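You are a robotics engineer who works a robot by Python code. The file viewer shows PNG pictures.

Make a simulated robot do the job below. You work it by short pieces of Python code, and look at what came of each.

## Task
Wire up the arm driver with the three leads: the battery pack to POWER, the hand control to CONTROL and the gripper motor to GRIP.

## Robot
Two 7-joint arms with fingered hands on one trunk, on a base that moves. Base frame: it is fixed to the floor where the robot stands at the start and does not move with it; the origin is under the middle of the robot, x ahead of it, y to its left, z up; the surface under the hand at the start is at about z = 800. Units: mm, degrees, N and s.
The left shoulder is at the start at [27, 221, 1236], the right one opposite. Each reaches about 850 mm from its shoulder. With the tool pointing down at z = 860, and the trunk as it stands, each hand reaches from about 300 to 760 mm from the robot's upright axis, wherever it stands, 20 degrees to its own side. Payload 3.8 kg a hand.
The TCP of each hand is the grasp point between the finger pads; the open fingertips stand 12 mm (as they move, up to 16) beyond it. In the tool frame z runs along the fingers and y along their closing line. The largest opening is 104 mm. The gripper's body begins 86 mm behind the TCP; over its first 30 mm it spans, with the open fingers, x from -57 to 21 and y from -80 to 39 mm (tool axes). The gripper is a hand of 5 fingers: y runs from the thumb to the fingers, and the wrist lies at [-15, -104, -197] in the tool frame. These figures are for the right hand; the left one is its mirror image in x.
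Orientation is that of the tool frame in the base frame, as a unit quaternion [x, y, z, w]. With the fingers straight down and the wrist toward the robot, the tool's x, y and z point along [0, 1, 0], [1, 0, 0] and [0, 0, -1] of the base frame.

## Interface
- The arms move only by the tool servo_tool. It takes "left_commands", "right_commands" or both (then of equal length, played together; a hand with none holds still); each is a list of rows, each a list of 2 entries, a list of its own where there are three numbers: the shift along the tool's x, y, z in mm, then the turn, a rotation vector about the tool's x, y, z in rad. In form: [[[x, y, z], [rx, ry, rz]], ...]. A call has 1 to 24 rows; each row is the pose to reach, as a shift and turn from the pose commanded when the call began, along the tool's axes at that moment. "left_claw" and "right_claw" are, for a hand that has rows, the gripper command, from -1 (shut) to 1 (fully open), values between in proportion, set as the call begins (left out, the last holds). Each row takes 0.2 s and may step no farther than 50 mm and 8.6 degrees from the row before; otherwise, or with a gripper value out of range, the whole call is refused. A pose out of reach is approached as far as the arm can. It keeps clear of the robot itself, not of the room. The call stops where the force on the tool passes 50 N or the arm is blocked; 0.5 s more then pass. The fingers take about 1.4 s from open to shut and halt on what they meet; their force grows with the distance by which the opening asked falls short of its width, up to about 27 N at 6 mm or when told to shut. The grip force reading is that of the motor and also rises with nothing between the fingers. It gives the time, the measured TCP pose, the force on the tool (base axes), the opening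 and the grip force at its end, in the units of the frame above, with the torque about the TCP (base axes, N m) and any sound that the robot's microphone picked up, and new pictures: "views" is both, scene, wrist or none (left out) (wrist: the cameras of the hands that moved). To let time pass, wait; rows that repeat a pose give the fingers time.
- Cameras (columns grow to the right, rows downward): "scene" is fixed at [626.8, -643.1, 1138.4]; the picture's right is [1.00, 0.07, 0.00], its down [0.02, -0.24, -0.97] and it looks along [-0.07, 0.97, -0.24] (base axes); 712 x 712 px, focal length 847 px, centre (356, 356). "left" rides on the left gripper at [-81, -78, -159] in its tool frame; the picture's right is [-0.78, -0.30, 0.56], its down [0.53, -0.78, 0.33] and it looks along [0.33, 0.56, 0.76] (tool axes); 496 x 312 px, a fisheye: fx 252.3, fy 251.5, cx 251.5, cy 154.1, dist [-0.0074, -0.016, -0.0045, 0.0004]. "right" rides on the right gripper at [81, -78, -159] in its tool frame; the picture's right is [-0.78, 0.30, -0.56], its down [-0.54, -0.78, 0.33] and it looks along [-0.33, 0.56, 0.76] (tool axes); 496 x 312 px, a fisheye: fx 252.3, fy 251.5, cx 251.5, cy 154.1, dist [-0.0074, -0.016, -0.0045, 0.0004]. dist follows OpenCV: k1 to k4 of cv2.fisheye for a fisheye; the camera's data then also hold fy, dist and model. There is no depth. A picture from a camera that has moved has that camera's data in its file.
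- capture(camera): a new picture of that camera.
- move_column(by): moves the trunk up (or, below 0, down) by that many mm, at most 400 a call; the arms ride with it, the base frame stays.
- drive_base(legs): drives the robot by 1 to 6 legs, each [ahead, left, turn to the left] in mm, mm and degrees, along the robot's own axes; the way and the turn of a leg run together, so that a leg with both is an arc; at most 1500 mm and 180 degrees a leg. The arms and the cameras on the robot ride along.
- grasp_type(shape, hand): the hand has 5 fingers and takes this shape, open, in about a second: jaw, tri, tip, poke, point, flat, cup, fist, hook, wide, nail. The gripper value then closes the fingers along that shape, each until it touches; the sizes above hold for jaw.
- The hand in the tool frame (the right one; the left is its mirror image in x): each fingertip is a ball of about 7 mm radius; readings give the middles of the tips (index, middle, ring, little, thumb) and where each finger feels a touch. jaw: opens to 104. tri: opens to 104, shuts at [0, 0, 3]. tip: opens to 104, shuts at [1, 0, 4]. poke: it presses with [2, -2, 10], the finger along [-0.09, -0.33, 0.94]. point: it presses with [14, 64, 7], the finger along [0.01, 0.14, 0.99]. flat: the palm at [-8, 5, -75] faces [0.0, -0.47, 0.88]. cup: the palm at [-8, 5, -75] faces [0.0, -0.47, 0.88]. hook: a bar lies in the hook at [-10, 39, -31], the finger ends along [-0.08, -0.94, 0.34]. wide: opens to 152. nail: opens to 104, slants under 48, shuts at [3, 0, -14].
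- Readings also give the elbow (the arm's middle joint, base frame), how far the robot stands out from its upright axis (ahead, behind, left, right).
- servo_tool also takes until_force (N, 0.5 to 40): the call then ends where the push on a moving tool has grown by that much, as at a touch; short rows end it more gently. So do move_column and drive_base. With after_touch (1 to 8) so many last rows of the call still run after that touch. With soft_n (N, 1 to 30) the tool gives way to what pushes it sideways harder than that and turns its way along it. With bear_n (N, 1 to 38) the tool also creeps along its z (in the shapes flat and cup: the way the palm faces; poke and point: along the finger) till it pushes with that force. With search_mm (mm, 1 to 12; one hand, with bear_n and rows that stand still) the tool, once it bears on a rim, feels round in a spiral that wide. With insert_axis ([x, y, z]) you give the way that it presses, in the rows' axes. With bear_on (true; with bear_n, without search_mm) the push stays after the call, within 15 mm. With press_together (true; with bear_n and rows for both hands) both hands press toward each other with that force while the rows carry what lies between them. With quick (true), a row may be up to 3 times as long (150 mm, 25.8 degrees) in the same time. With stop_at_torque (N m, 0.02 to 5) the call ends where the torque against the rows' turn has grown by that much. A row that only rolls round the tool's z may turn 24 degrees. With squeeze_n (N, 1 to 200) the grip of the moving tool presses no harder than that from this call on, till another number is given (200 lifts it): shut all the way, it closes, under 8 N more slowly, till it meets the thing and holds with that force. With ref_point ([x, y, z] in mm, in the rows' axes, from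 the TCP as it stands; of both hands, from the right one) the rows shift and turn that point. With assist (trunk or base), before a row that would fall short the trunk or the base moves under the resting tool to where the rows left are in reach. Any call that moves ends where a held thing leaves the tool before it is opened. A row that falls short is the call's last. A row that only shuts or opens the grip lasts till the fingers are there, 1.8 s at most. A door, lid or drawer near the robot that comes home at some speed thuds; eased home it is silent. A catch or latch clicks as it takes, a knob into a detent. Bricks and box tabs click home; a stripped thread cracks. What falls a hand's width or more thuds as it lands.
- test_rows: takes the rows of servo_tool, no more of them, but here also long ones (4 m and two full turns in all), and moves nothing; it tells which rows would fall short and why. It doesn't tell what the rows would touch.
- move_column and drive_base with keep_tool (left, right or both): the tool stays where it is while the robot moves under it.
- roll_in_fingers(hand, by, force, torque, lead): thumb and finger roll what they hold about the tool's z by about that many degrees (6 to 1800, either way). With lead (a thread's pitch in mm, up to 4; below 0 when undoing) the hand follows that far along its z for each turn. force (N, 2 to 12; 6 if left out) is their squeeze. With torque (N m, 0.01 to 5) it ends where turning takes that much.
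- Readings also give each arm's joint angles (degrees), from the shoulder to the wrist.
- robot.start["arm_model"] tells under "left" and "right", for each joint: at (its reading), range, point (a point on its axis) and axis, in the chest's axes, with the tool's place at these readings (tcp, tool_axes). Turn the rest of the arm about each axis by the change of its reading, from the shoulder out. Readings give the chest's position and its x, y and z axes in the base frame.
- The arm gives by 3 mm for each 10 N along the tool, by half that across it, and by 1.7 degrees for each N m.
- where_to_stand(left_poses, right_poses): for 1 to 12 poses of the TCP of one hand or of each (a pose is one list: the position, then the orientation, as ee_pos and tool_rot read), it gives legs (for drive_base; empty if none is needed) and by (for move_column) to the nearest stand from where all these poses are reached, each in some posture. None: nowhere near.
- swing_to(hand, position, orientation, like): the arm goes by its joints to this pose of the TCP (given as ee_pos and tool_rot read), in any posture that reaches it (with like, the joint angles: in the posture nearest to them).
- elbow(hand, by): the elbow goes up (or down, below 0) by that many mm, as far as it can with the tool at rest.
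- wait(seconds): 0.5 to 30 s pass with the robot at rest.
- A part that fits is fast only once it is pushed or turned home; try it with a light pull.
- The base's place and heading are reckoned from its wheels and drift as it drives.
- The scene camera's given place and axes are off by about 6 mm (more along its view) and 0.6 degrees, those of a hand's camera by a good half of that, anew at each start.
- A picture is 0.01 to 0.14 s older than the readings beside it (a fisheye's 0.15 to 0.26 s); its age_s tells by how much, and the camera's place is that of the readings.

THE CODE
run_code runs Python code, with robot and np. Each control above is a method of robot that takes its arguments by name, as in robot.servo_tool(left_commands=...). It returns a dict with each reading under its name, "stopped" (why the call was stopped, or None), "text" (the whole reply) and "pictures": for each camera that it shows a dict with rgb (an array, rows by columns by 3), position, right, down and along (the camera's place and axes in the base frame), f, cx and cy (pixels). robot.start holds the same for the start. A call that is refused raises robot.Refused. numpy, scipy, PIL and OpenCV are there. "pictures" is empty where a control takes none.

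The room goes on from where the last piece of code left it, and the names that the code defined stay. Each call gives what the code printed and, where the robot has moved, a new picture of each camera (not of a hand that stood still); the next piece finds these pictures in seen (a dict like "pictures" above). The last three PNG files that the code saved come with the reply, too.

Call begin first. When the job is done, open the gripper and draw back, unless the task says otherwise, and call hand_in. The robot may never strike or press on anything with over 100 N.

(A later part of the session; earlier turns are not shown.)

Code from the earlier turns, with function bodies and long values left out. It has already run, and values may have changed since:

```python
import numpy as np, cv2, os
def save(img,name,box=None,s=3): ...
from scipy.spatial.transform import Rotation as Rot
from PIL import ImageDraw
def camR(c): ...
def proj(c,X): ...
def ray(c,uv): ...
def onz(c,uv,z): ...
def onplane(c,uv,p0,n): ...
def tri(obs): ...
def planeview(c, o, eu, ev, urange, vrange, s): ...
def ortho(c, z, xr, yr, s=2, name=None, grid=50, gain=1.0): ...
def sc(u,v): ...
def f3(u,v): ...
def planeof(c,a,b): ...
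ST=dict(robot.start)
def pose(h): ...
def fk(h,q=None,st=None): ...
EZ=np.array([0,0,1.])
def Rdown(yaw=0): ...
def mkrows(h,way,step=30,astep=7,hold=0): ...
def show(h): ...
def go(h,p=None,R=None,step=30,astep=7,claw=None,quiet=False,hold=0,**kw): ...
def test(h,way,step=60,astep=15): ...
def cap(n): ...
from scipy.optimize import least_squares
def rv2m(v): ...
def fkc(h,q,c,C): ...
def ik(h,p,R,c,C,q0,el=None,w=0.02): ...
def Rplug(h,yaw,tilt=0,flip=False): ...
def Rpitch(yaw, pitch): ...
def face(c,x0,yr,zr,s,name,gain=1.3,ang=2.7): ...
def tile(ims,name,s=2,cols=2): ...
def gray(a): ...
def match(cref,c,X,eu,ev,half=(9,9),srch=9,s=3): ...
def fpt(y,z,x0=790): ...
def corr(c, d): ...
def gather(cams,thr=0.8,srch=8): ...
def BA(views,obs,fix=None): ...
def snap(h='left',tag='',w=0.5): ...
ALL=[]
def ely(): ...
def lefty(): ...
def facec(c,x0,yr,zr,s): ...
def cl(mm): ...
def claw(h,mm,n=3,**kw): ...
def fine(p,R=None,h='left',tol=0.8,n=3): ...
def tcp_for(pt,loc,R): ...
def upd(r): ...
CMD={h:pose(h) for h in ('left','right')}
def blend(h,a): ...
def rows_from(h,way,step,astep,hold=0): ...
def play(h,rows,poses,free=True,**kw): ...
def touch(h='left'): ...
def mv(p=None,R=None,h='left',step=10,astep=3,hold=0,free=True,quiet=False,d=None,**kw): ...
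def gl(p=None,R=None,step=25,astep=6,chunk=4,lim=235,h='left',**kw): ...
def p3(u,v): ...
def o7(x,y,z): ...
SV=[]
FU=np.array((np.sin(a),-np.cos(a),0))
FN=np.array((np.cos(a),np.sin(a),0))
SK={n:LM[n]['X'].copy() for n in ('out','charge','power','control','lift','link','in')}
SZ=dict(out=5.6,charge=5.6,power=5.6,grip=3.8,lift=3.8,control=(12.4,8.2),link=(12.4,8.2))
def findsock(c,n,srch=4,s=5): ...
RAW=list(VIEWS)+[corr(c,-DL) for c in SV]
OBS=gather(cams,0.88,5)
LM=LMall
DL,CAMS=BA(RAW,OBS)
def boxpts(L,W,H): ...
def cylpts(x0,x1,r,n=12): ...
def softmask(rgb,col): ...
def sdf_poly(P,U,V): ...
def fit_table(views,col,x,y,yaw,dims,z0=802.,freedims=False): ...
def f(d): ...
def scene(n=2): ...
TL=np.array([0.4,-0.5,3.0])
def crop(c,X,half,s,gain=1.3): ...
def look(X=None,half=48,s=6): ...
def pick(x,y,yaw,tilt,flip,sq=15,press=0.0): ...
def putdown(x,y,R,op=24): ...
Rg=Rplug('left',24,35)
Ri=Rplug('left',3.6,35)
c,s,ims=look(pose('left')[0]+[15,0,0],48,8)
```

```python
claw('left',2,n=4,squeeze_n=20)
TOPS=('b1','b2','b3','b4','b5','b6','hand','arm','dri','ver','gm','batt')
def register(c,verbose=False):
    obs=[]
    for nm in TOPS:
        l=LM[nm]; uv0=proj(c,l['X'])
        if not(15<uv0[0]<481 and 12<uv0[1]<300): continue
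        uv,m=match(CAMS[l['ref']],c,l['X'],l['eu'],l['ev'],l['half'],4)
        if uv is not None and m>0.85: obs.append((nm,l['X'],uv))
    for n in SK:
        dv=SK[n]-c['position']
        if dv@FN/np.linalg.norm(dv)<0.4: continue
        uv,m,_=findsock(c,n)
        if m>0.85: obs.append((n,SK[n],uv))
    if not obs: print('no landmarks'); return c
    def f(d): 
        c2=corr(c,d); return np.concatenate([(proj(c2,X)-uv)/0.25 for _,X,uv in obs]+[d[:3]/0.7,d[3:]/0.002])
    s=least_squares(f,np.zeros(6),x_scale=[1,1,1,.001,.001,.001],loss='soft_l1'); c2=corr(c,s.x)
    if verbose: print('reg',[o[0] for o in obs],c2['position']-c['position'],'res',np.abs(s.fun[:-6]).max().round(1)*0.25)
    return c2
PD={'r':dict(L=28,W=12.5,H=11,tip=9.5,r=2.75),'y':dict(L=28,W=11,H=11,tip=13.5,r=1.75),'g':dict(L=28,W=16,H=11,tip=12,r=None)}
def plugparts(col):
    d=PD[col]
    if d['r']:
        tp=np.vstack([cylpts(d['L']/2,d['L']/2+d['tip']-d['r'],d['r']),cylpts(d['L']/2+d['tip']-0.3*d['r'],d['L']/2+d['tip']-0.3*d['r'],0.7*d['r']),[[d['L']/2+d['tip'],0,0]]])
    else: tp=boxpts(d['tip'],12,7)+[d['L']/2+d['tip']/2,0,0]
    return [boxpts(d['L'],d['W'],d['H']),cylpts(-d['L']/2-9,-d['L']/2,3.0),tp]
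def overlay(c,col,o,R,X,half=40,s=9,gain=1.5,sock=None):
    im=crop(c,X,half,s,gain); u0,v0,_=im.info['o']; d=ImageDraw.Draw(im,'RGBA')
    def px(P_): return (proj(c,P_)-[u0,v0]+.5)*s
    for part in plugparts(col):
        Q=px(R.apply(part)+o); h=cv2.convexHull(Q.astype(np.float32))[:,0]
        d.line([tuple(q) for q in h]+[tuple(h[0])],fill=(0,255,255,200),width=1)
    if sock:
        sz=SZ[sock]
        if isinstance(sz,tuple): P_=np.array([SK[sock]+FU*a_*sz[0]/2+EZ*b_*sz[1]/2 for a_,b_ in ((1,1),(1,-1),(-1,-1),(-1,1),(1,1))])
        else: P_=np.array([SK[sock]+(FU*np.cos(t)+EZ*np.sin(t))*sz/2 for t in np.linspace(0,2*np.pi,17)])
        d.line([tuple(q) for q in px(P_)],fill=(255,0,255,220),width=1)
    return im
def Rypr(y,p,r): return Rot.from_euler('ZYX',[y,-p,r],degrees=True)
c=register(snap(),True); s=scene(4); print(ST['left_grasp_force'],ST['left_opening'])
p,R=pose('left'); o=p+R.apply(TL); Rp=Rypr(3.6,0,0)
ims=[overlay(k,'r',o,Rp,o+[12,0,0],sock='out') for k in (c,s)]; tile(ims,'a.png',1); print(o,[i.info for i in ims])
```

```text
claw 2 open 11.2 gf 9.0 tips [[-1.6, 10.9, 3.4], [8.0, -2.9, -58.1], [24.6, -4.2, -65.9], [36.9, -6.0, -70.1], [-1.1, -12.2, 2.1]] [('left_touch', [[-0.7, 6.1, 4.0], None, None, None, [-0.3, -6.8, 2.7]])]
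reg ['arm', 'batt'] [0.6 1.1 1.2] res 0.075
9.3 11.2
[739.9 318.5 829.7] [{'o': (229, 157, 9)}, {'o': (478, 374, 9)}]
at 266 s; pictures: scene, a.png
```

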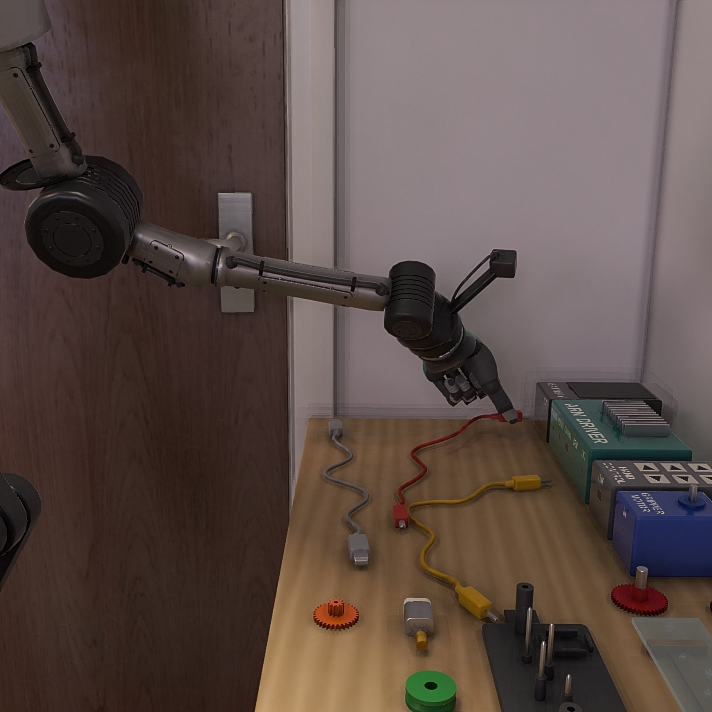

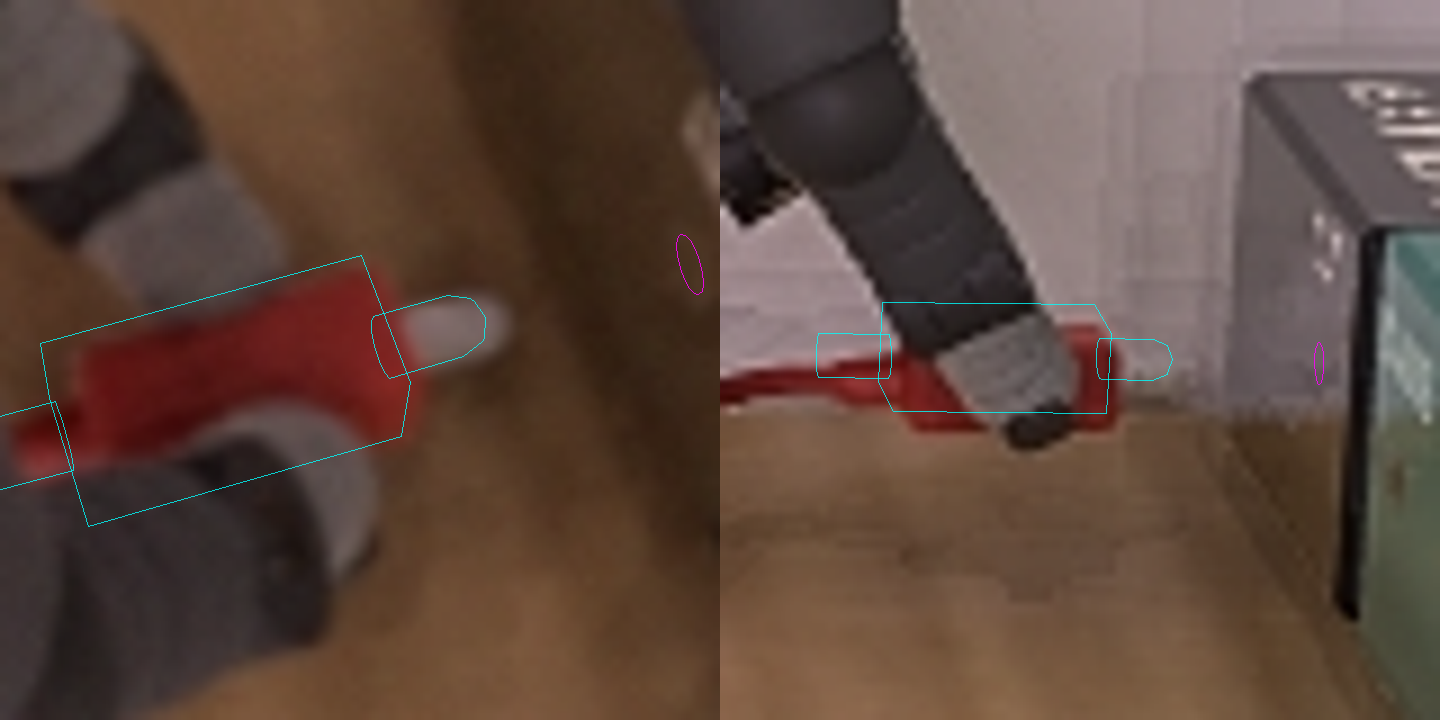

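```python
PD['r'].update(L=27.5,W=12.3,H=11,tip=9.5); PD['y'].update(L=27.5); PD['g'].update(L=27.5)
def fit_hand(views,col,o,ypr,iters=2,prior=None):
    x=np.array(list(o)+list(ypr),float); x0=x.copy(); parts=plugparts(col)
    for it in range(iters):
        data=[]; R=Rypr(*x[3:])
        for c in views:
            a=c['rgb'].astype(np.float32); Rr,G,B=a[...,0],a[...,1],a[...,2]
            t=Rr-1.42*G if col=='r' else G-1.47*B
            gr=(B-0.5*Rr)/(Rr+8)
            P_=proj(c,R.apply(np.vstack(parts))+x[:3]); u0,v0=(P_.min(0)-6).astype(int); u1,v1=(P_.max(0)+7).astype(int)
            U,V=np.meshgrid(np.arange(u0,u1),np.arange(v0,v1)); sl=(slice(v0,v1),slice(u0,u1))
            D=[sdf_poly(proj(c,R.apply(q)+x[:3]),U,V) for q in parts]
            tt=t[sl]; ref=np.percentile(tt[D[0]<0],65); m=np.clip(tt/ref,0,1)
            grey=(gr[sl]>0.13)&(m<0.3)
            g2=cv2.dilate(grey.astype(np.uint8),np.ones((3,3),np.uint8))>0
            w=(~g2)&(np.minimum(D[0],D[1])<4)&(D[2]>1.5)
            # keep only the plug itself, not the cable behind it
            w&=sdf_poly(proj(c,R.apply(boxpts(30,24,24)+[-PD[col]['L']/2-8-15,0,0])+x[:3]),U,V)>0 if False else True
            data.append((c,U[w],V[w],m[w],0))
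            if c.get('model')=='fisheye':
                far=sdf_poly(proj(c,R.apply(parts[0]*[1,1.6,1.3]+[1.0,0,0])+x[:3]),U,V)>0.5
                w=(D[2]<4)&far; g=(B-0.5*Rr)[sl]; bg=np.median(g[w&(D[2]>2)]); fg=np.percentile(g[w&(D[2]<2)],85)
                if fg-bg>8: data.append((c,U[w],V[w],np.clip((g[w]-bg)/(fg-bg),0,1),1))
        def f(x):
            R=Rypr(*x[3:]); e=[]
            for c,U,V,m,k in data:
                if k==0: D=np.minimum(*[sdf_poly(proj(c,R.apply(q)+x[:3]),U,V) for q in parts[:2]])
                else: D=sdf_poly(proj(c,R.apply(parts[2])+x[:3]),U,V)
                e.append(1/(1+np.exp(np.clip(D/0.5,-30,30)))-m)
            e.append((x[3:]-x0[3:])*[0.03,0.03,0.1])
            return np.concatenate(e)
        s_=least_squares(f,x,loss='soft_l1',f_scale=0.3,diff_step=None); x=s_.x
    R=Rypr(*x[3:]); tip=x[:3]+R.apply([PD[col]['L']/2+PD[col]['tip'],0,0])
    print('centre',x[:3],'ypr',x[3:],'tip',tip,'rms',np.sqrt((s_.fun**2).mean()).round(3))
    return x[:3],R,tip
def rel(n,tip): 
    d=tip-SK[n]; return np.array([d@FN,-(d@FU),d[2]])
o2,Rp,tip=fit_hand([c,s],'r',o+[1.5,0,-2.5],(3.6,0,0))
print('tip rel socket (along,left,up)',rel('out',tip))
ims=[overlay(k,'r',o2,Rp,o+[12,0,0],sock='out') for k in (c,s)]; tile(ims,'a.png',1)
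```

```text
centre [742.2 319.4 826.7] ypr [1.3 5.5 5.2] tip [765.3 320.  829. ] rms 0.134
tip rel socket (along,left,up) [-17.2   0.6  -0.8]
at 266 s; pictures: a.png
```

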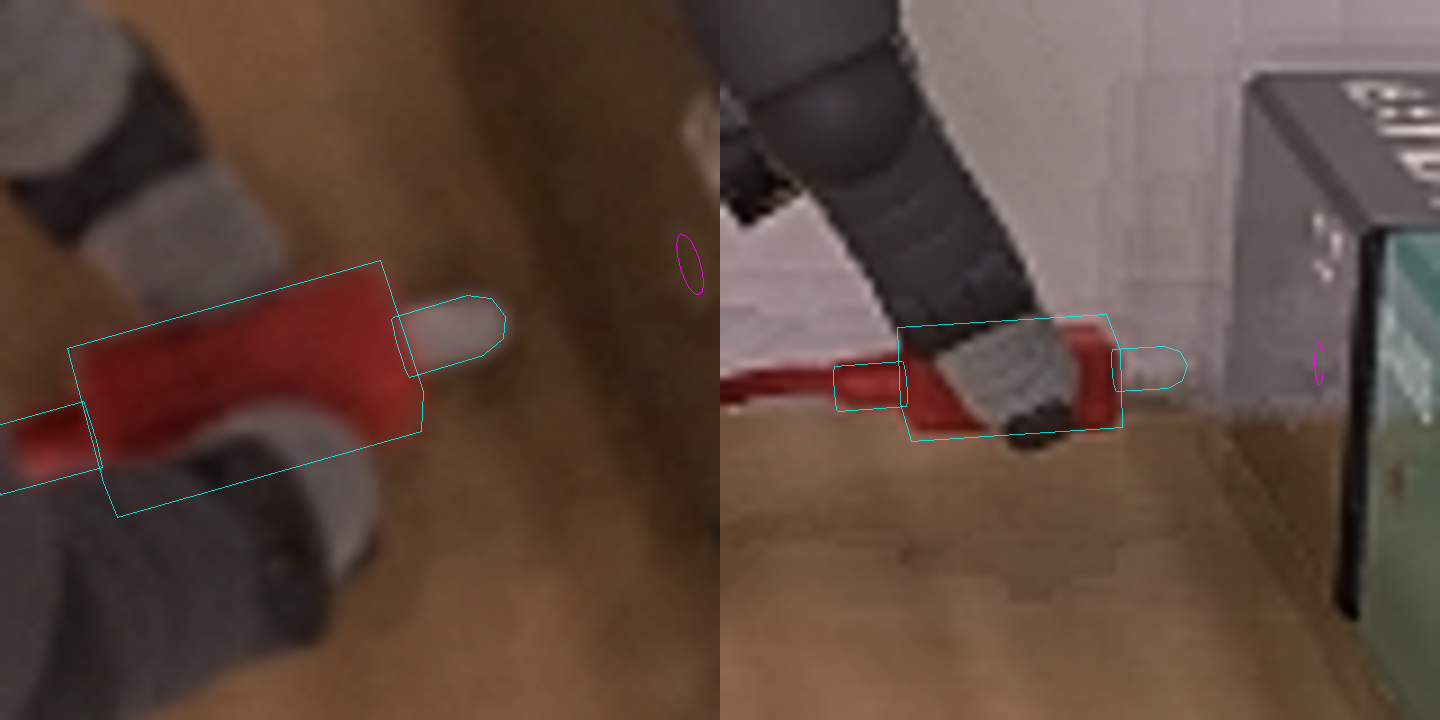

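```python
def segd(A,B,U,V):
    e=B-A; t=np.clip(((U-A[0])*e[0]+(V-A[1])*e[1])/(e@e+1e-9),0,1); return np.hypot(U-A[0]-t*e[0],V-A[1]-t*e[1])
def occl(c,U,V,hp):
    p,R=hp; ft=np.array(ST['left_fingertips']); out=np.zeros(U.shape,bool)
    near='thumb' if R.inv().apply(c['position']-p)[1]<0 else 'index'
    t=ft[4] if near=='thumb' else ft[0]; sg=-1 if near=='thumb' else 1
    ch=[t+[0,0,0.5],t+[0,sg*13,-20],t+[0,sg*22,-45]]; rad=[9.5,11.5]
    for i in range(2):
        A,B=p+R.apply(ch[i]),p+R.apply(ch[i+1]); sc_=c['f']/np.linalg.norm(A-c['position'])
        out|=segd(proj(c,A),proj(c,B),U,V)<rad[i]*sc_
    return out
def fit_hand(views,col,o,ypr,iters=2):
    x=np.array(list(o)+list(ypr),float); x0=x.copy(); parts=plugparts(col); hp=pose('left')
    for it in range(iters):
        data=[]; R=Rypr(*x[3:])
        for c in views:
            a=c['rgb'].astype(np.float32); Rr,G,B=a[...,0],a[...,1],a[...,2]
            t=Rr-1.42*G if col=='r' else G-1.47*B
            P_=proj(c,R.apply(np.vstack(parts))+x[:3]); u0,v0=(P_.min(0)-6).astype(int); u1,v1=(P_.max(0)+7).astype(int)
            U,V=np.meshgrid(np.arange(u0,u1),np.arange(v0,v1)); sl=(slice(v0,v1),slice(u0,u1))
            D=[sdf_poly(proj(c,R.apply(q)+x[:3]),U,V) for q in parts]; oc=occl(c,U,V,hp)
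            tt=t[sl]; Dm=np.minimum(D[0],D[1]); ins=(Dm<-1)&~oc; outs=(Dm>2.5)&~oc
            # local foreground and background levels
            def loc(mk): return cv2.GaussianBlur(tt*mk,(0,0),2.5)/(cv2.GaussianBlur(mk.astype(np.float32),(0,0),2.5)+1e-6)
            fg=np.percentile(tt[ins],55); bg=np.minimum(loc(outs),0.3*fg)
            m=np.clip((tt-bg)/(fg-bg),0,1)
            w=(~oc)&(Dm<3.5)&(D[2]>1.0)
            data.append((c,U[w],V[w],m[w],0))
            far=sdf_poly(proj(c,R.apply(parts[0]*[1,1.6,1.3]+[1.0,0,0])+x[:3]),U,V)>0.5
            w=(D[2]<3.5)&far; g=(B-0.5*Rr)[sl]
            if (w&(D[2]>2)).sum()>5 and (w&(D[2]<1.5)).sum()>5:
                bg=np.median(g[w&(D[2]>2)]); fg=np.percentile(g[w&(D[2]<1.5)],88); sp=np.std(g[w&(D[2]>2)])
                if fg-bg>10 and fg-bg>3*sp: data.append((c,U[w],V[w],np.clip((g[w]-bg)/(fg-bg),0,1),1))
        def f(x):
            R=Rypr(*x[3:]); e=[]
            for c,U,V,m,k in data:
                if k==0: D=np.minimum(*[sdf_poly(proj(c,R.apply(q)+x[:3]),U,V) for q in parts[:2]])
                else: D=sdf_poly(proj(c,R.apply(parts[2])+x[:3]),U,V)
                e.append(1/(1+np.exp(np.clip(D/0.5,-30,30)))-m)
            e.append((x[3:]-x0[3:])*[0.03,0.03,0.2])
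            return np.concatenate(e)
        s_=least_squares(f,x,loss='soft_l1',f_scale=0.3); x=s_.x
    R=Rypr(*x[3:]); tip=x[:3]+R.apply([PD[col]['L']/2+PD[col]['tip'],0,0])
    print('centre',x[:3],'ypr',x[3:],'tip',tip,'rms',np.sqrt((s_.fun**2).mean()).round(3),[d[4] for d in data])
    return x[:3],R,tip
o2,Rp,tip=fit_hand([c,s],'r',o+[1.5,0,-2.5],(3.6,0,0))
print('tip rel socket (along,left,up)',rel('out',tip))
ims=[overlay(k,'r',o2,Rp,o+[12,0,0],sock='out') for k in (c,s)]; tile(ims,'a.png',1)
```

```text
centre [742.5 319.4 826.5] ypr [3.3 1.3 2.9] tip [765.7 320.8 827. ] rms 0.174 [0, 1, 0]
tip rel socket (along,left,up) [-16.7   1.4  -2.7]
at 266 s; pictures: a.png
```

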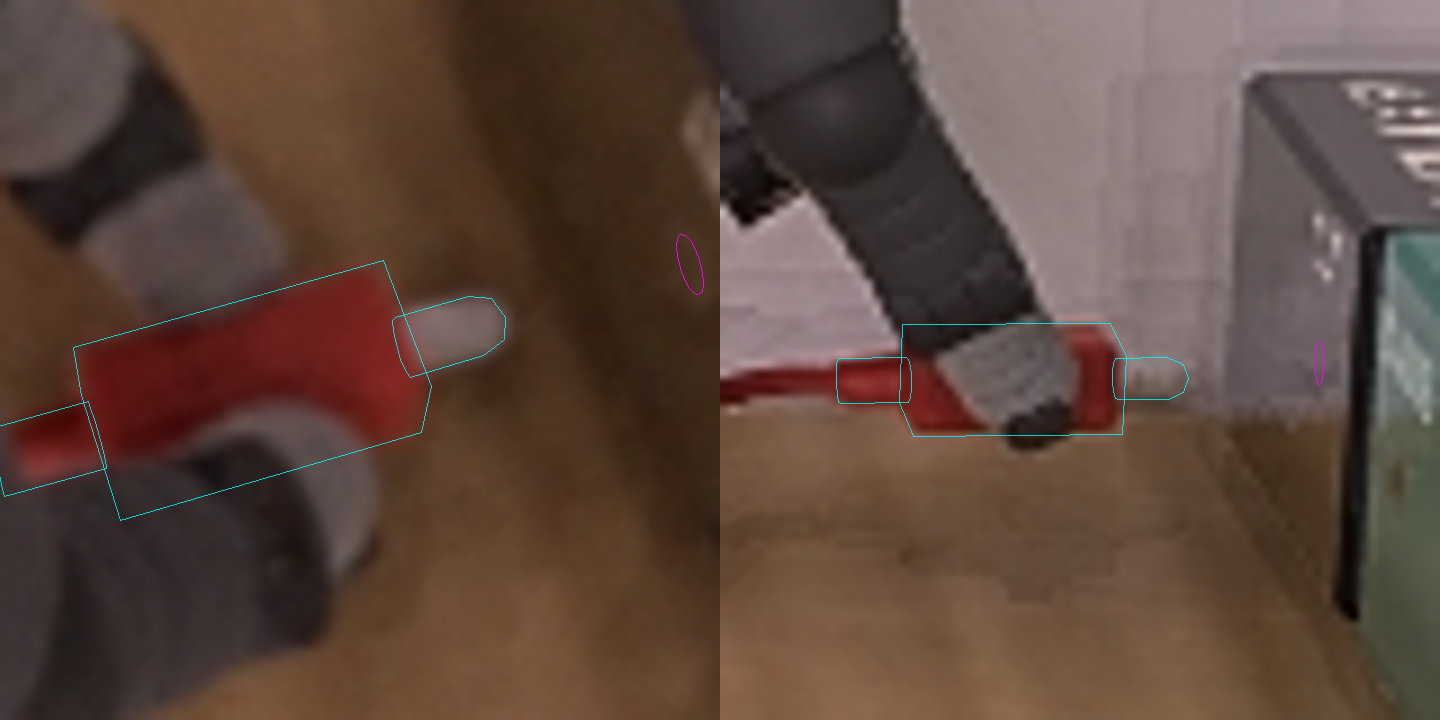

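```python
extra=[k for k in ALL if k['hand']=='left' and not any(k is v for v in SV)]
good=[]
for k in extra:
    dv=SK['out']-k['position']
    if dv@FN/np.linalg.norm(dv)<0.42: continue
    uv,m,off=findsock(k,'out')
    if m>0.72: good.append(k); print(k['position'],round(m,2),off)
RAW2=RAW+[corr(k,-DL) for k in good]; cams=list(CAMS)+good
OBS2=list(OBS)
for i in range(len(RAW),len(RAW2)):
    k=cams[i]
    for nm in TOPS:
        l=LM[nm]; uv,m=match(CAMS[l['ref']],k,l['X'],l['eu'],l['ev'],l['half'],5)
        if uv is not None and m>0.85: OBS2.append((nm,i,uv))
    for n in SK:
        uv,m,_=findsock(k,n)
        if m>(0.72 if n=='out' else 0.83): OBS2.append((n,i,uv))
for i in range(len(RAW)):
    if not any(o_[0]=='out' and o_[1]==i for o_ in OBS2):
        dv=SK['out']-cams[i]['position']; uv,m,_=findsock(cams[i],'out')
        if m>0.65 and dv@FN/np.linalg.norm(dv)>0.42: OBS2.append(('out',i,uv))
import copy; LMold=copy.deepcopy(LM)
DL2,CAMS2=BA(RAW2,OBS2)
```

```text
[552.5 133.7 953.1] 0.84 [ 1.2 -0.1]
[518.6 175.8 939.6] 0.85 [-0.2 -0.2]
[519.1 181.  911. ] 0.88 [-0.6  1.2]
[521.6 170.4 934.3] 0.88 [-0.9  0.3]
mount [0.6 1.9 3.5] [-0.09, 0.19, -0.12] sd [0.7 0.7 0.6] [0.12, 0.11, 0.09] rms 0.05
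arm      [805.4 260.1 857.8] [0.7 0.4 0.9] 8
b1       [892.6 107.  852.3] [0.7 0.5 0.9] 12
b2       [893.5  79.8 852.3] [0.7 0.5 1. ] 12
b3       [866.9 106.  852.2] [0.7 0.4 0.9] 11
b4       [868.   78.8 852.2] [0.7 0.5 0.9] 12
b5       [841.5 105.1 852.1] [0.6 0.4 0.9] 12
b6       [842.4  76.7 852. ] [0.6 0.4 0.9] 13
batt     [796.6 333.  853.7] [0.9 0.7 1. ] 5
charge   [785.1 273.4 829.8] [0.8 0.5 1. ] 11
control  [789.2 209.7 829.7] [0.7 0.4 0.9] 8
dri      [808.1 211.5 857.8] [0.6 0.4 0.9] 9
gm       [821.8  13.7 853.7] [0.6 0.5 1. ] 8
grip     [791.3 177.7 829.7] [0.7 0.4 1. ] 3
hand     [815.1  85.5 851.7] [0.6 0.4 0.9] 11
in       [801.7  13.1 829.5] [0.7 0.5 1. ] 7
lift     [793.1 145.7 829.8] [0.7 0.4 1. ] 5
link     [797.   84.1 829.7] [0.6 0.4 1. ] 8
out      [782.3 320.5 829.7] [0.9 0.7 1. ] 8
power    [787.2 241.6 829.6] [0.7 0.4 1. ] 7
ver      [810.  162.8 857.7] [0.6 0.4 0.9] 8
at 266 s; pictures: none, as the robot has not moved
```

```python
for n in SK: SK[n]=LM[n]['X'].copy()
DL=DL2; CAMS=CAMS2
INH={}
def measure(col,sock,show_=None):
    c=register(snap()); s=scene(3); p,R=pose('left')
    o=p+R.apply(INH['o']); ypr=(R*INH['R']).as_euler('ZYX',degrees=True)*[1,-1,1]
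    o2,Rp,tip=fit_hand([c,s],col,o,ypr)
    INH['o']=R.inv().apply(o2-p); INH['R']=R.inv()*Rp; INH['tip']=tip; INH['Rp']=Rp
    print('   tip rel socket (along,left,up)',rel(sock,tip),'in hand',INH['o'],'gf',ST['left_grasp_force'],'F',ST.get('left_mean force'))
    ims=[overlay(k,col,o2,Rp,o2+[10,0,0],sock=sock) for k in (c,s)]
    if show_: tile(ims,show_,1)
    return c,s,ims
def align(sock,gap,rot=True,step=3):
    tip,Rp=INH['tip'],INH['Rp']; tgt=SK[sock]-FN*gap
    if rot:
        ax=Rp.apply([1,0,0]); v=np.cross(ax,FN); dR=Rot.from_rotvec(v/np.linalg.norm(v)*np.arcsin(np.linalg.norm(v)))
    else: dR=Rot.identity()
    pc,Rc=CMD['left']
    return mv(tgt+dR.apply(pc-tip),dR*Rc,step=step,astep=2,hold=2,free=False)
p,R=pose('left'); INH.update(o=R.inv().apply(o2-p),R=R.inv()*Rp,tip=tip,Rp=Rp)
a=np.radians(3.6); FU=np.array((np.sin(a),-np.cos(a),0)); FN=np.array((np.cos(a),np.sin(a),0))
align('out',6); measure('r','out')
align('out',3,rot=False); _=measure('r','out','a.png')
```

```text
mv -> [748.6 317.2 835.9] err [-1.  -0.6  0.3] 0.1 F [ 0.  -0.1 -0.3] el 160.3 op 11.2 touch [[-0.4, 5.7, 3.5], None, None, None, [-1.3, -7.0, 2.8]]
centre [752.2 317.8 829.3] ypr [ 3.6 -0.1  3.2] tip [775.5 319.2 829.2] rms 0.164 [0, 1, 0]
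   tip rel socket (along,left,up) [-6.9 -0.8 -0.4] in hand [0.6 0.4 7.6] gf 9.4 F [-0.08, -0.06, -0.26]
mv -> [751.8 319.1 836. ] err [-1.7  0.2 -0. ] 0.2 F [-0.3  0.  -0.5] el 159.5 op 11.2 touch [[-1.4, 6.7, 3.7], None, None, None, [-0.7, -6.8, 3.5]]
centre [756.2 319.2 830.1] ypr [ 3.2 -0.3  4.5] tip [779.4 320.5 829.9] rms 0.177 [0, 1, 0]
   tip rel socket (along,left,up) [-2.9  0.2  0.3] in hand [-0.3  0.   7.5] gf 9.1 F [-0.22, -0.08, -0.04]
at 269 s; pictures: scene, left, a.png
```

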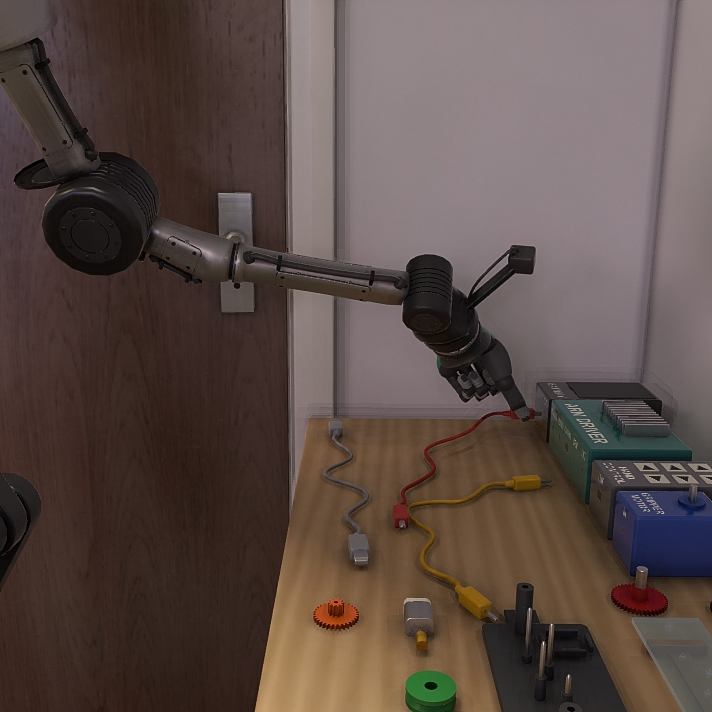

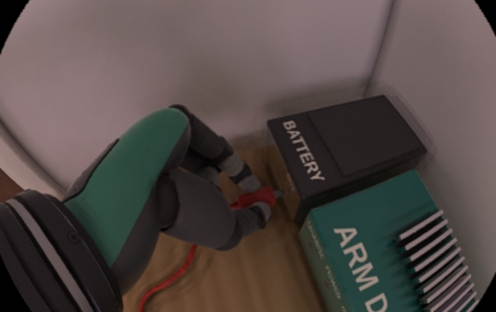

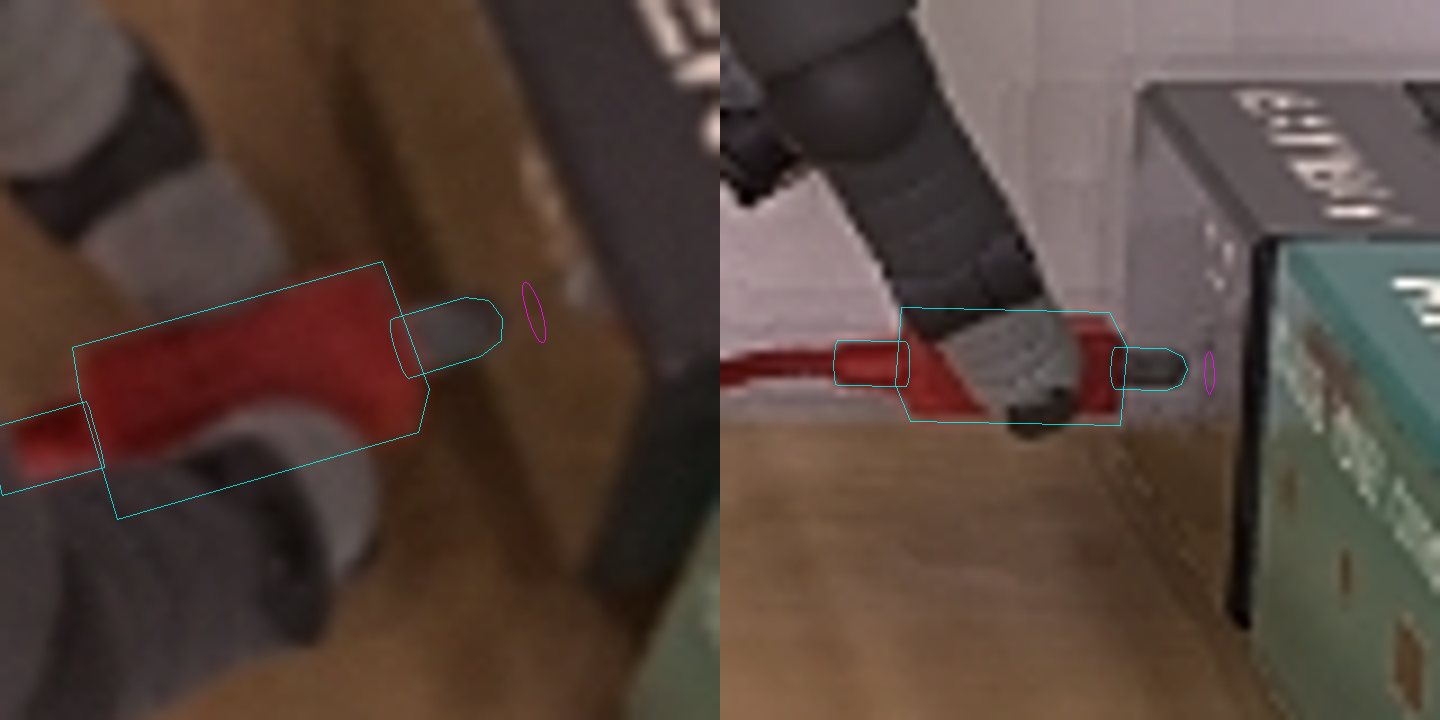

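```python
def push(n,st=1.0,fmax=5):
    for i in range(n):
        r=mv(d=FN*st,step=st/2,hold=3,free=False,quiet=True)
        F=np.array(r['left_mean force']); print(' +%.1f'%((i+1)*st),'pos',pose('left')[0],'F(along,left,up)',np.array([F@FN,-F@FU,F[2]]),'op',ST['left_opening'],'gf',ST['left_grasp_force'],touch())
        if np.linalg.norm(F)>fmax or r['stopped']: break
push(7,1.0,3.5)
_=measure('r','out','a.png')
```

```text
+1.0 pos [754.8 319.7 836.6] F(along,left,up) [-0.2 -0.1  0. ] op 10.1 gf 9.5 [[-1.0, 6.5, 4.2], None, None, None, [-0.8, -6.9, 2.8]]
 +2.0 pos [754.3 319.5 835.1] F(along,left,up) [0.2 0.1 0. ] op 10.1 gf 8.7 [[-1.1, 5.8, 4.1], None, None, None, [-1.2, -7.0, 1.9]]
 +3.0 pos [755.5 319.4 836.6] F(along,left,up) [-0.1 -0.3  0. ] op 10.2 gf 8.7 [[-1.3, 5.3, 3.9], None, None, None, [-0.6, -6.6, 3.6]]
 +4.0 pos [756.3 319.4 835.9] F(along,left,up) [-1.2 -0.2  0.1] op 10.2 gf 9.3 [[-1.2, 6.0, 4.2], None, None, None, [-1.3, -6.9, 2.7]]
 +5.0 pos [756.8 319.4 835.8] F(along,left,up) [-1.7 -0.1  0.4] op 10.2 gf 9.3 [[-1.3, 5.2, 4.4], None, None, None, [-1.3, -6.5, 3.5]]
 +6.0 pos [756.9 319.8 836.1] F(along,left,up) [-1.6 -0.1  0.2] op 9.3 gf 9.2 [[-1.9, 5.8, 4.2], None, None, None, [0.5, -6.6, 3.3]]
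 +7.0 pos [758.1 320.  835.1] F(along,left,up) [-2.6 -0.1  0.1] op 9.1 gf 20.1 [[-1.2, 6.9, 3.3], None, None, None, [-0.7, -5.2, 3.0]]
centre [761.4 320.  829.2] ypr [ 1.1 -1.4  8.2] tip [784.6 320.5 828.6] rms 0.201 [0, 0]
   tip rel socket (along,left,up) [ 2.3 -0.1 -1.1] in hand [ 0.4 -0.4  6.8] gf 20.0 F [-3.06, -0.56, 0.17]
at 278 s; pictures: scene, left, a.png
```

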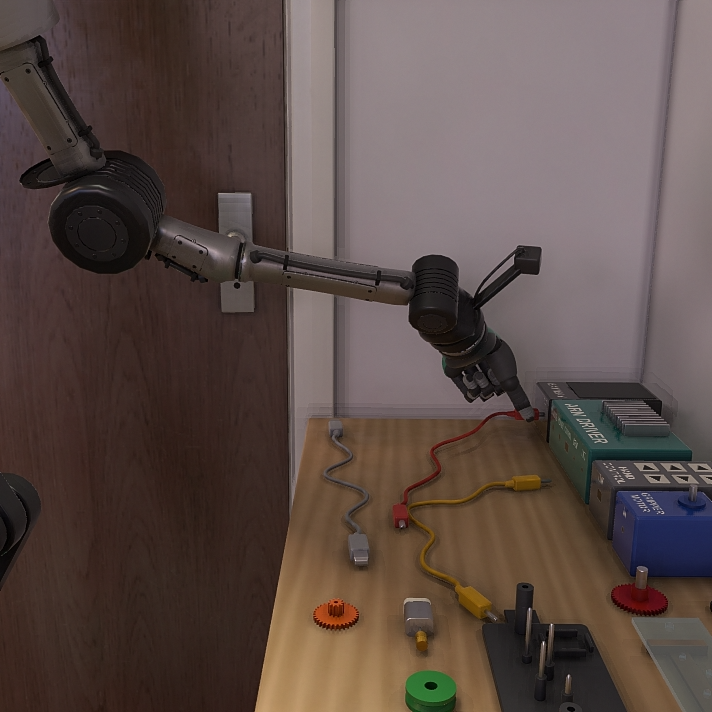

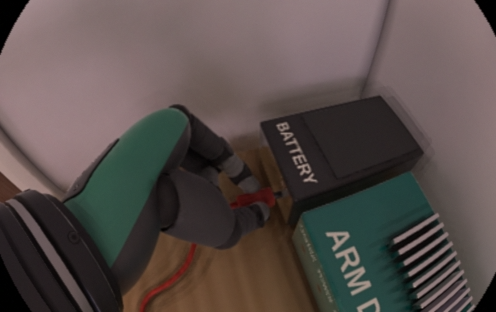

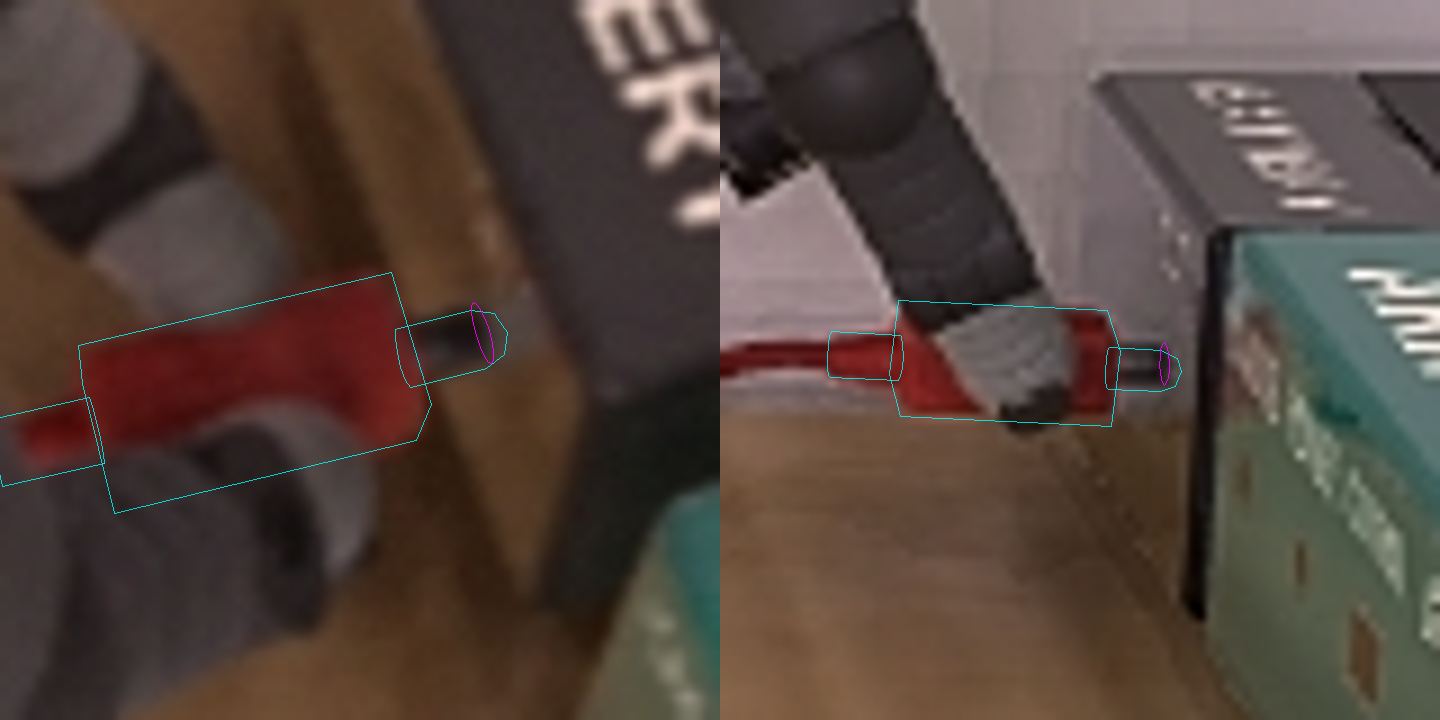

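```python
push(5,1.0,9)
_=measure('r','out','a.png')
def boxshift(c,names):
    for nm in names:
        l=LM[nm]; uv,m=match(CAMS[l['ref']],c,l['X'],l['eu'],l['ev'],l['half'],7)
        if uv is not None: print('  ',nm,round(m,2),onz(c,uv,l['X'][2])-l['X'])
boxshift(ALL[-1],('batt','arm'))
```

```text
+1.0 pos [759.2 319.4 836.2] F(along,left,up) [-3.8 -0.2  0.5] op 8.5 gf 19.9 [[-0.3, 6.6, 3.8], None, None, None, [-0.8, -7.1, 3.1]]
 +2.0 pos [759.5 319.5 836.3] F(along,left,up) [-4.5 -0.3  0.4] op 8.6 gf 19.9 [[-0.7, 6.0, 4.1], None, None, None, [0.3, -6.8, 3.6]]
 +3.0 pos [761.8 320.  836.9] F(along,left,up) [-5.1 -0.5  1. ] op 8.7 gf 20.1 [[-0.4, 7.7, 3.3], None, None, None, [0.1, -5.8, 3.2]]
 +4.0 pos [760.4 321.2 836.1] F(along,left,up) [-6.9 -1.   0.7] op 8.9 gf 20.1 [[-0.8, 7.2, 3.0], None, None, None, [-0.6, -6.1, 2.1]]
 +5.0 pos [760.8 320.7 836.3] F(along,left,up) [-7.4 -0.8  0.8] op 8.9 gf 20.1 [[-1.2, 7.0, 3.0], None, None, None, [-0.9, -6.3, 1.9]]
centre [763.6 320.3 830.6] ypr [-0.3 -0.9  7.5] tip [786.8 320.1 830.3] rms 0.233 [0, 1, 0]
   tip rel socket (along,left,up) [ 4.5 -0.6  0.6] in hand [ 0.9 -0.7  6.3] gf 19.9 F [-7.52, -1.2, 0.55]
   batt 0.88 [0.3 0.2 0. ]
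   arm 0.96 [0.2 0.4 0. ]
at 284 s; pictures: scene, a.png
```

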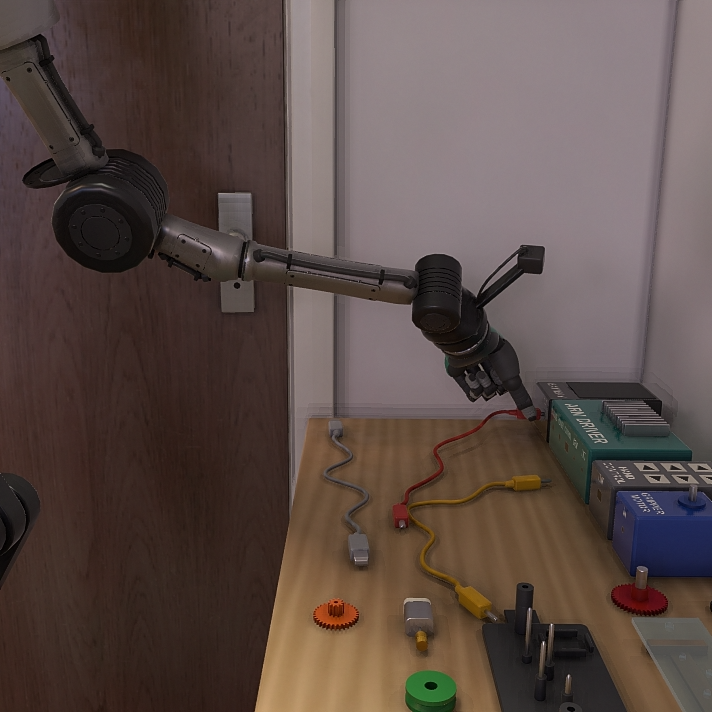

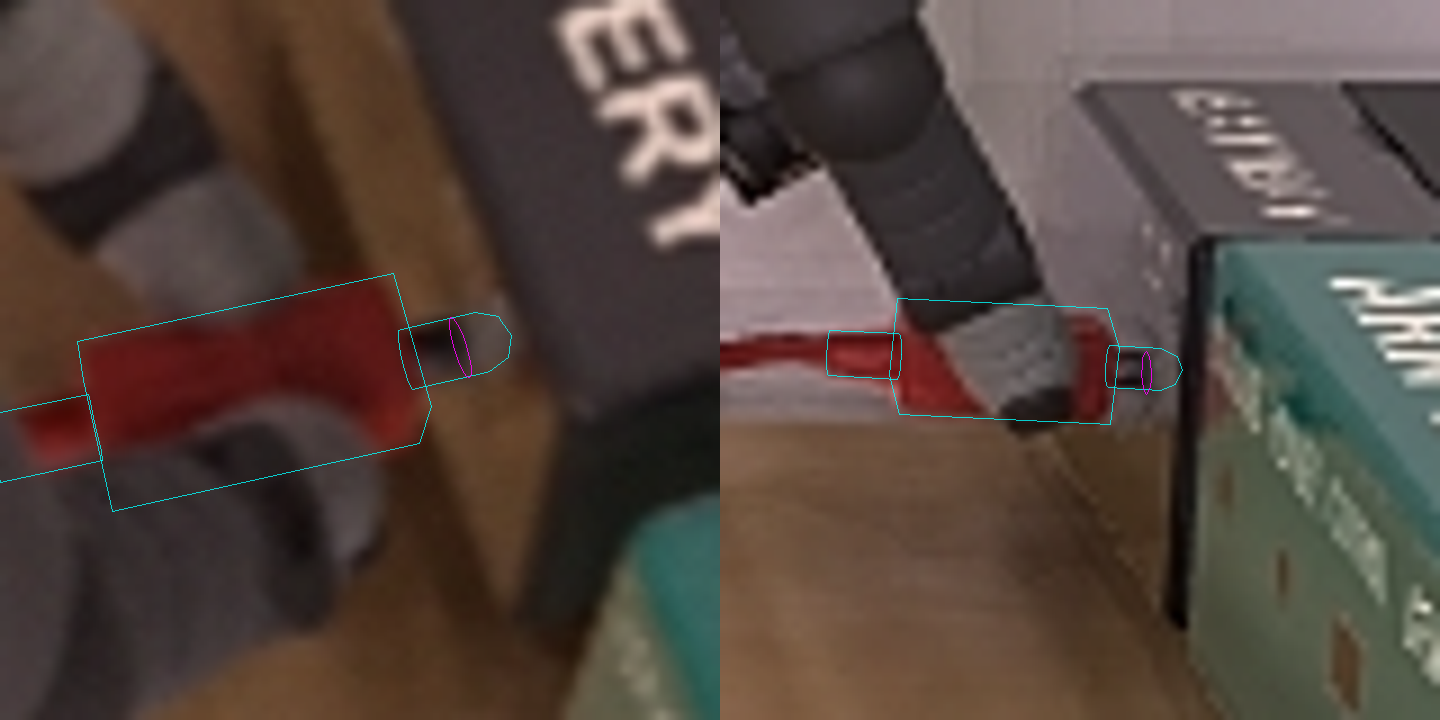

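```python
mv(d=FU*0.8+EZ*0.2,hold=2,free=False,squeeze_n=26,left_claw=-1)
push(8,1.0,14)
_=measure('r','out','a.png'); boxshift(ALL[-1],('batt','arm'))
```

```text
mv -> [760.8 320.4 836.7] err [-4.7  1.6  0.5] 0.2 F [-7.5 -0.5  0.1] el 157.3 op 8.4 touch [[-1.3, 7.2, 3.2], None, None, None, [-1.3, -5.5, 3.2]]
 +1.0 pos [761.3 320.7 836. ] F(along,left,up) [-8.2 -0.4  1.4] op 8.4 gf 25.6 [[-1.3, 7.1, 3.3], None, None, None, [-0.6, -5.5, 3.2]]
 +2.0 pos [762.  320.6 837.3] F(along,left,up) [-8.6  0.1  0.8] op 8.4 gf 25.8 [[-1.5, 6.2, 2.6], None, None, None, [-0.6, -6.4, 1.6]]
 +3.0 pos [762.5 320.6 837.4] F(along,left,up) [-10.   -0.1   1. ] op 8.4 gf 25.6 [[-1.2, 6.6, 3.0], None, None, None, [0.5, -5.4, 2.8]]
 +4.0 pos [762.7 320.4 835. ] F(along,left,up) [-10.6  -0.8   1.9] op 8.6 gf 26.3 [[-1.1, 6.4, 3.6], None, None, None, [-0.5, -5.9, 1.9]]
  >> heard: snap
 +5.0 pos [764.6 320.2 835.6] F(along,left,up) [-7.8 -0.8  1. ] op 8.5 gf 25.6 [[-0.5, 6.5, 3.1], None, None, None, [-0.7, -5.3, 2.1]]
 +6.0 pos [765.  319.9 835.7] F(along,left,up) [-8.4 -0.3  1.3] op 8.5 gf 25.9 [[-1.2, 7.1, 3.7], None, None, None, [-0.8, -5.3, 1.9]]
 +7.0 pos [767.1 319.5 834.2] F(along,left,up) [-9.1 -0.3  1.3] op 8.5 gf 25.6 [[-1.0, 6.6, 3.6], None, None, None, [-1.2, -5.8, 1.5]]
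 +8.0 pos [767.4 319.6 834.2] F(along,left,up) [-11.5  -0.7   1.4] op 8.5 gf 25.5 [[-0.3, 7.3, 3.2], None, None, None, [-0.8, -6.4, 1.6]]
centre [771.9 320.1 829.4] ypr [-0.3 -1.  11. ] tip [795.2 320.  828.9] rms 0.249 [0, 0]
   tip rel socket (along,left,up) [12.8 -1.3 -0.7] in hand [-1.1  0.1  6.5] gf 25.9 F [-11.06, -1.59, 1.5]
   batt 0.87 [ 0.1 -0.5  0. ]
   arm 0.96 [-0.  -0.2  0. ]
at 294 s; pictures: scene, left, a.png
```

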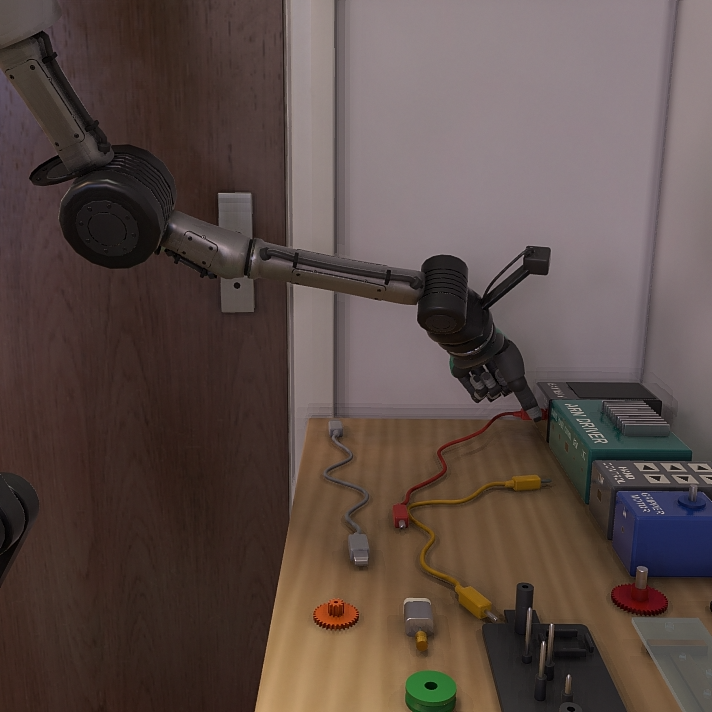

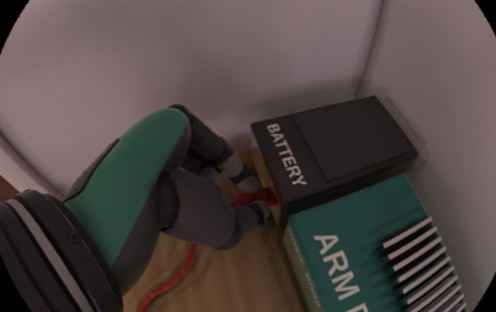

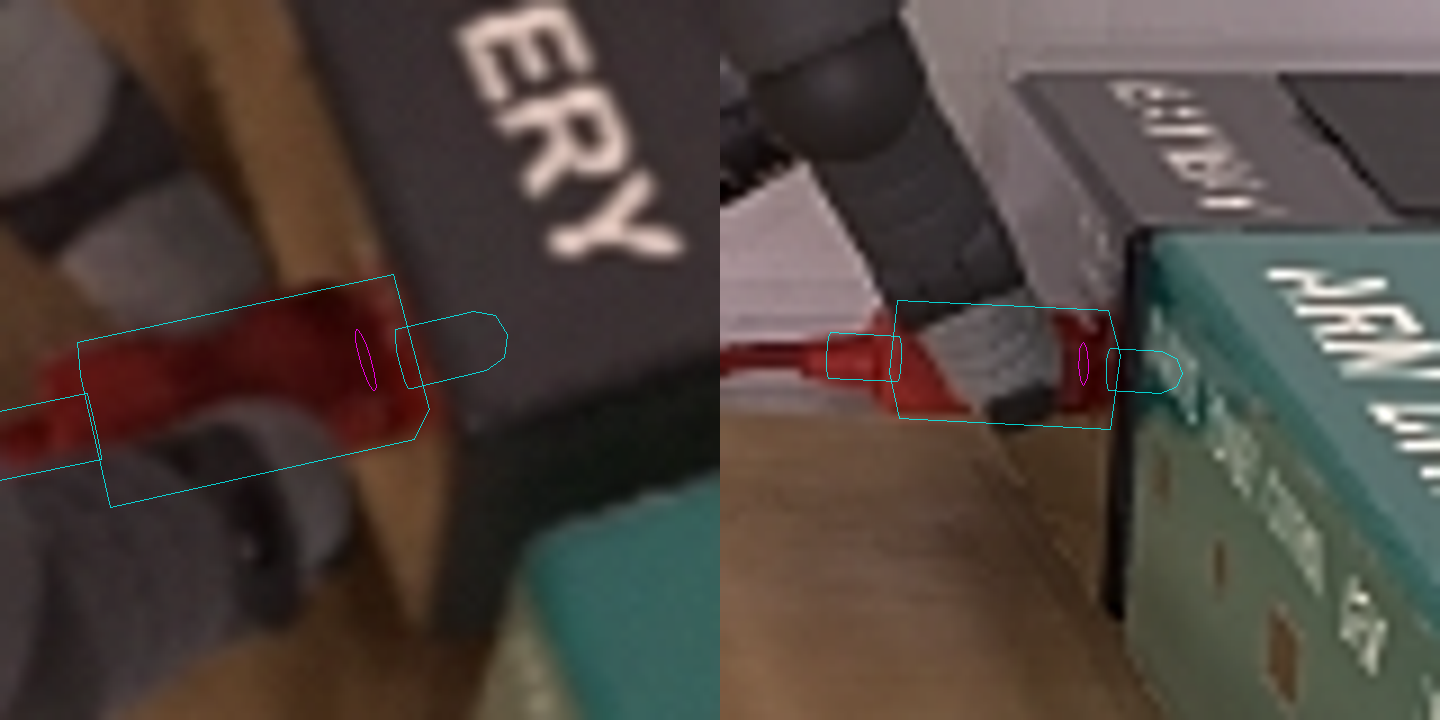

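```python
push(2,1.0,17)
def unload(target=0.0,nmax=22):
    for i in range(nmax):
        r=mv(d=-FN*1.0,step=0.5,hold=3,free=False,quiet=True); F=np.array(r['left_mean force'])
        print(' -%d'%(i+1),pose('left')[0],np.array([F@FN,-F@FU,F[2]]))
        if F@FN>target: break
unload(1.8)
c,s,ims=look(SK['out']-FN*10,40,9)
mv(d=FN*1.2,hold=2,free=False)
claw('left',15); claw('left',24)
c,s,im2=look(SK['out']-FN*10,40,9)
tile([overlay(k,'r',SK['out']-FN*13.75,Rypr(3.6,0,0),SK['out']-FN*10) for k in (c,s)],'a.png',1)
```

```text
+1.0 pos [766.8 320.4 834.1] F(along,left,up) [-14.7  -2.    2.4] op 8.6 gf 25.9 [[-1.1, 6.9, 2.5], None, None, None, [-0.3, -6.3, 2.3]]
 +2.0 pos [766.8 320.3 834.1] F(along,left,up) [-14.9  -2.1   2.3] op 8.6 gf 25.9 [[-0.7, 6.8, 3.8], None, None, None, [-1.6, -6.3, 2.1]]
 -1 [766.7 320.3 834.1] [-14.   -1.7   2. ]
 -2 [766.5 320.3 834.1] [-12.2  -0.9   1.4]
 -3 [766.5 320.1 834.1] [-11.5   0.2   1.3]
 -4 [766.3 320.2 834.2] [-9.3 -0.3 -0.5]
 -5 [767.7 319.4 834.7] [-8.2 -0.4  0.9]
 -6 [767.4 319.4 834.7] [-6.  -0.2  0.7]
 -7 [767.3 319.4 834.7] [-5.4 -0.1  0.3]
 -8 [766.2 319.9 835.4] [-0.7  2.  -1.1]
 -9 [766.2 319.8 835.5] [-0.7  1.9 -1.3]
 -10 [765.8 320.  835.2] [1.1 1.6 0.5]
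 -11 [764.6 318.9 835.7] [ 1.7  1.1 -1.1]
 -12 [764.4 318.6 835.9] [ 3.7  1.1 -1.5]
mv -> [764.7 318.7 836. ] err [-0.  -0.1 -0.2] 0.2 F [ 3.   0.8 -1.3] el 160.1 op 8.5 touch [[-0.8, 6.7, 2.7], None, None, None, [-0.3, -7.1, 2.8]]
claw 15 open 17.4 gf 14.1 tips [[-1.5, 10.9, 2.6], [9.2, -4.2, -53.4], [24.5, -5.5, -59.7], [36.0, -7.4, -66.2], [-1.4, -11.4, 2.3]] [('left_touch', [[-0.4, 7.6, 2.2], None, None, None, [-0.9, -6.3, 2.4]])]
claw 24 open 24.8 gf 0.0 tips [[-0.6, 19.8, 4.2], [7.9, -4.2, -48.4], [25.1, -6.0, -55.7], [36.9, -8.2, -61.9], [0.2, -20.1, 3.3]] []
at 315 s; pictures: scene, left, a.png
```

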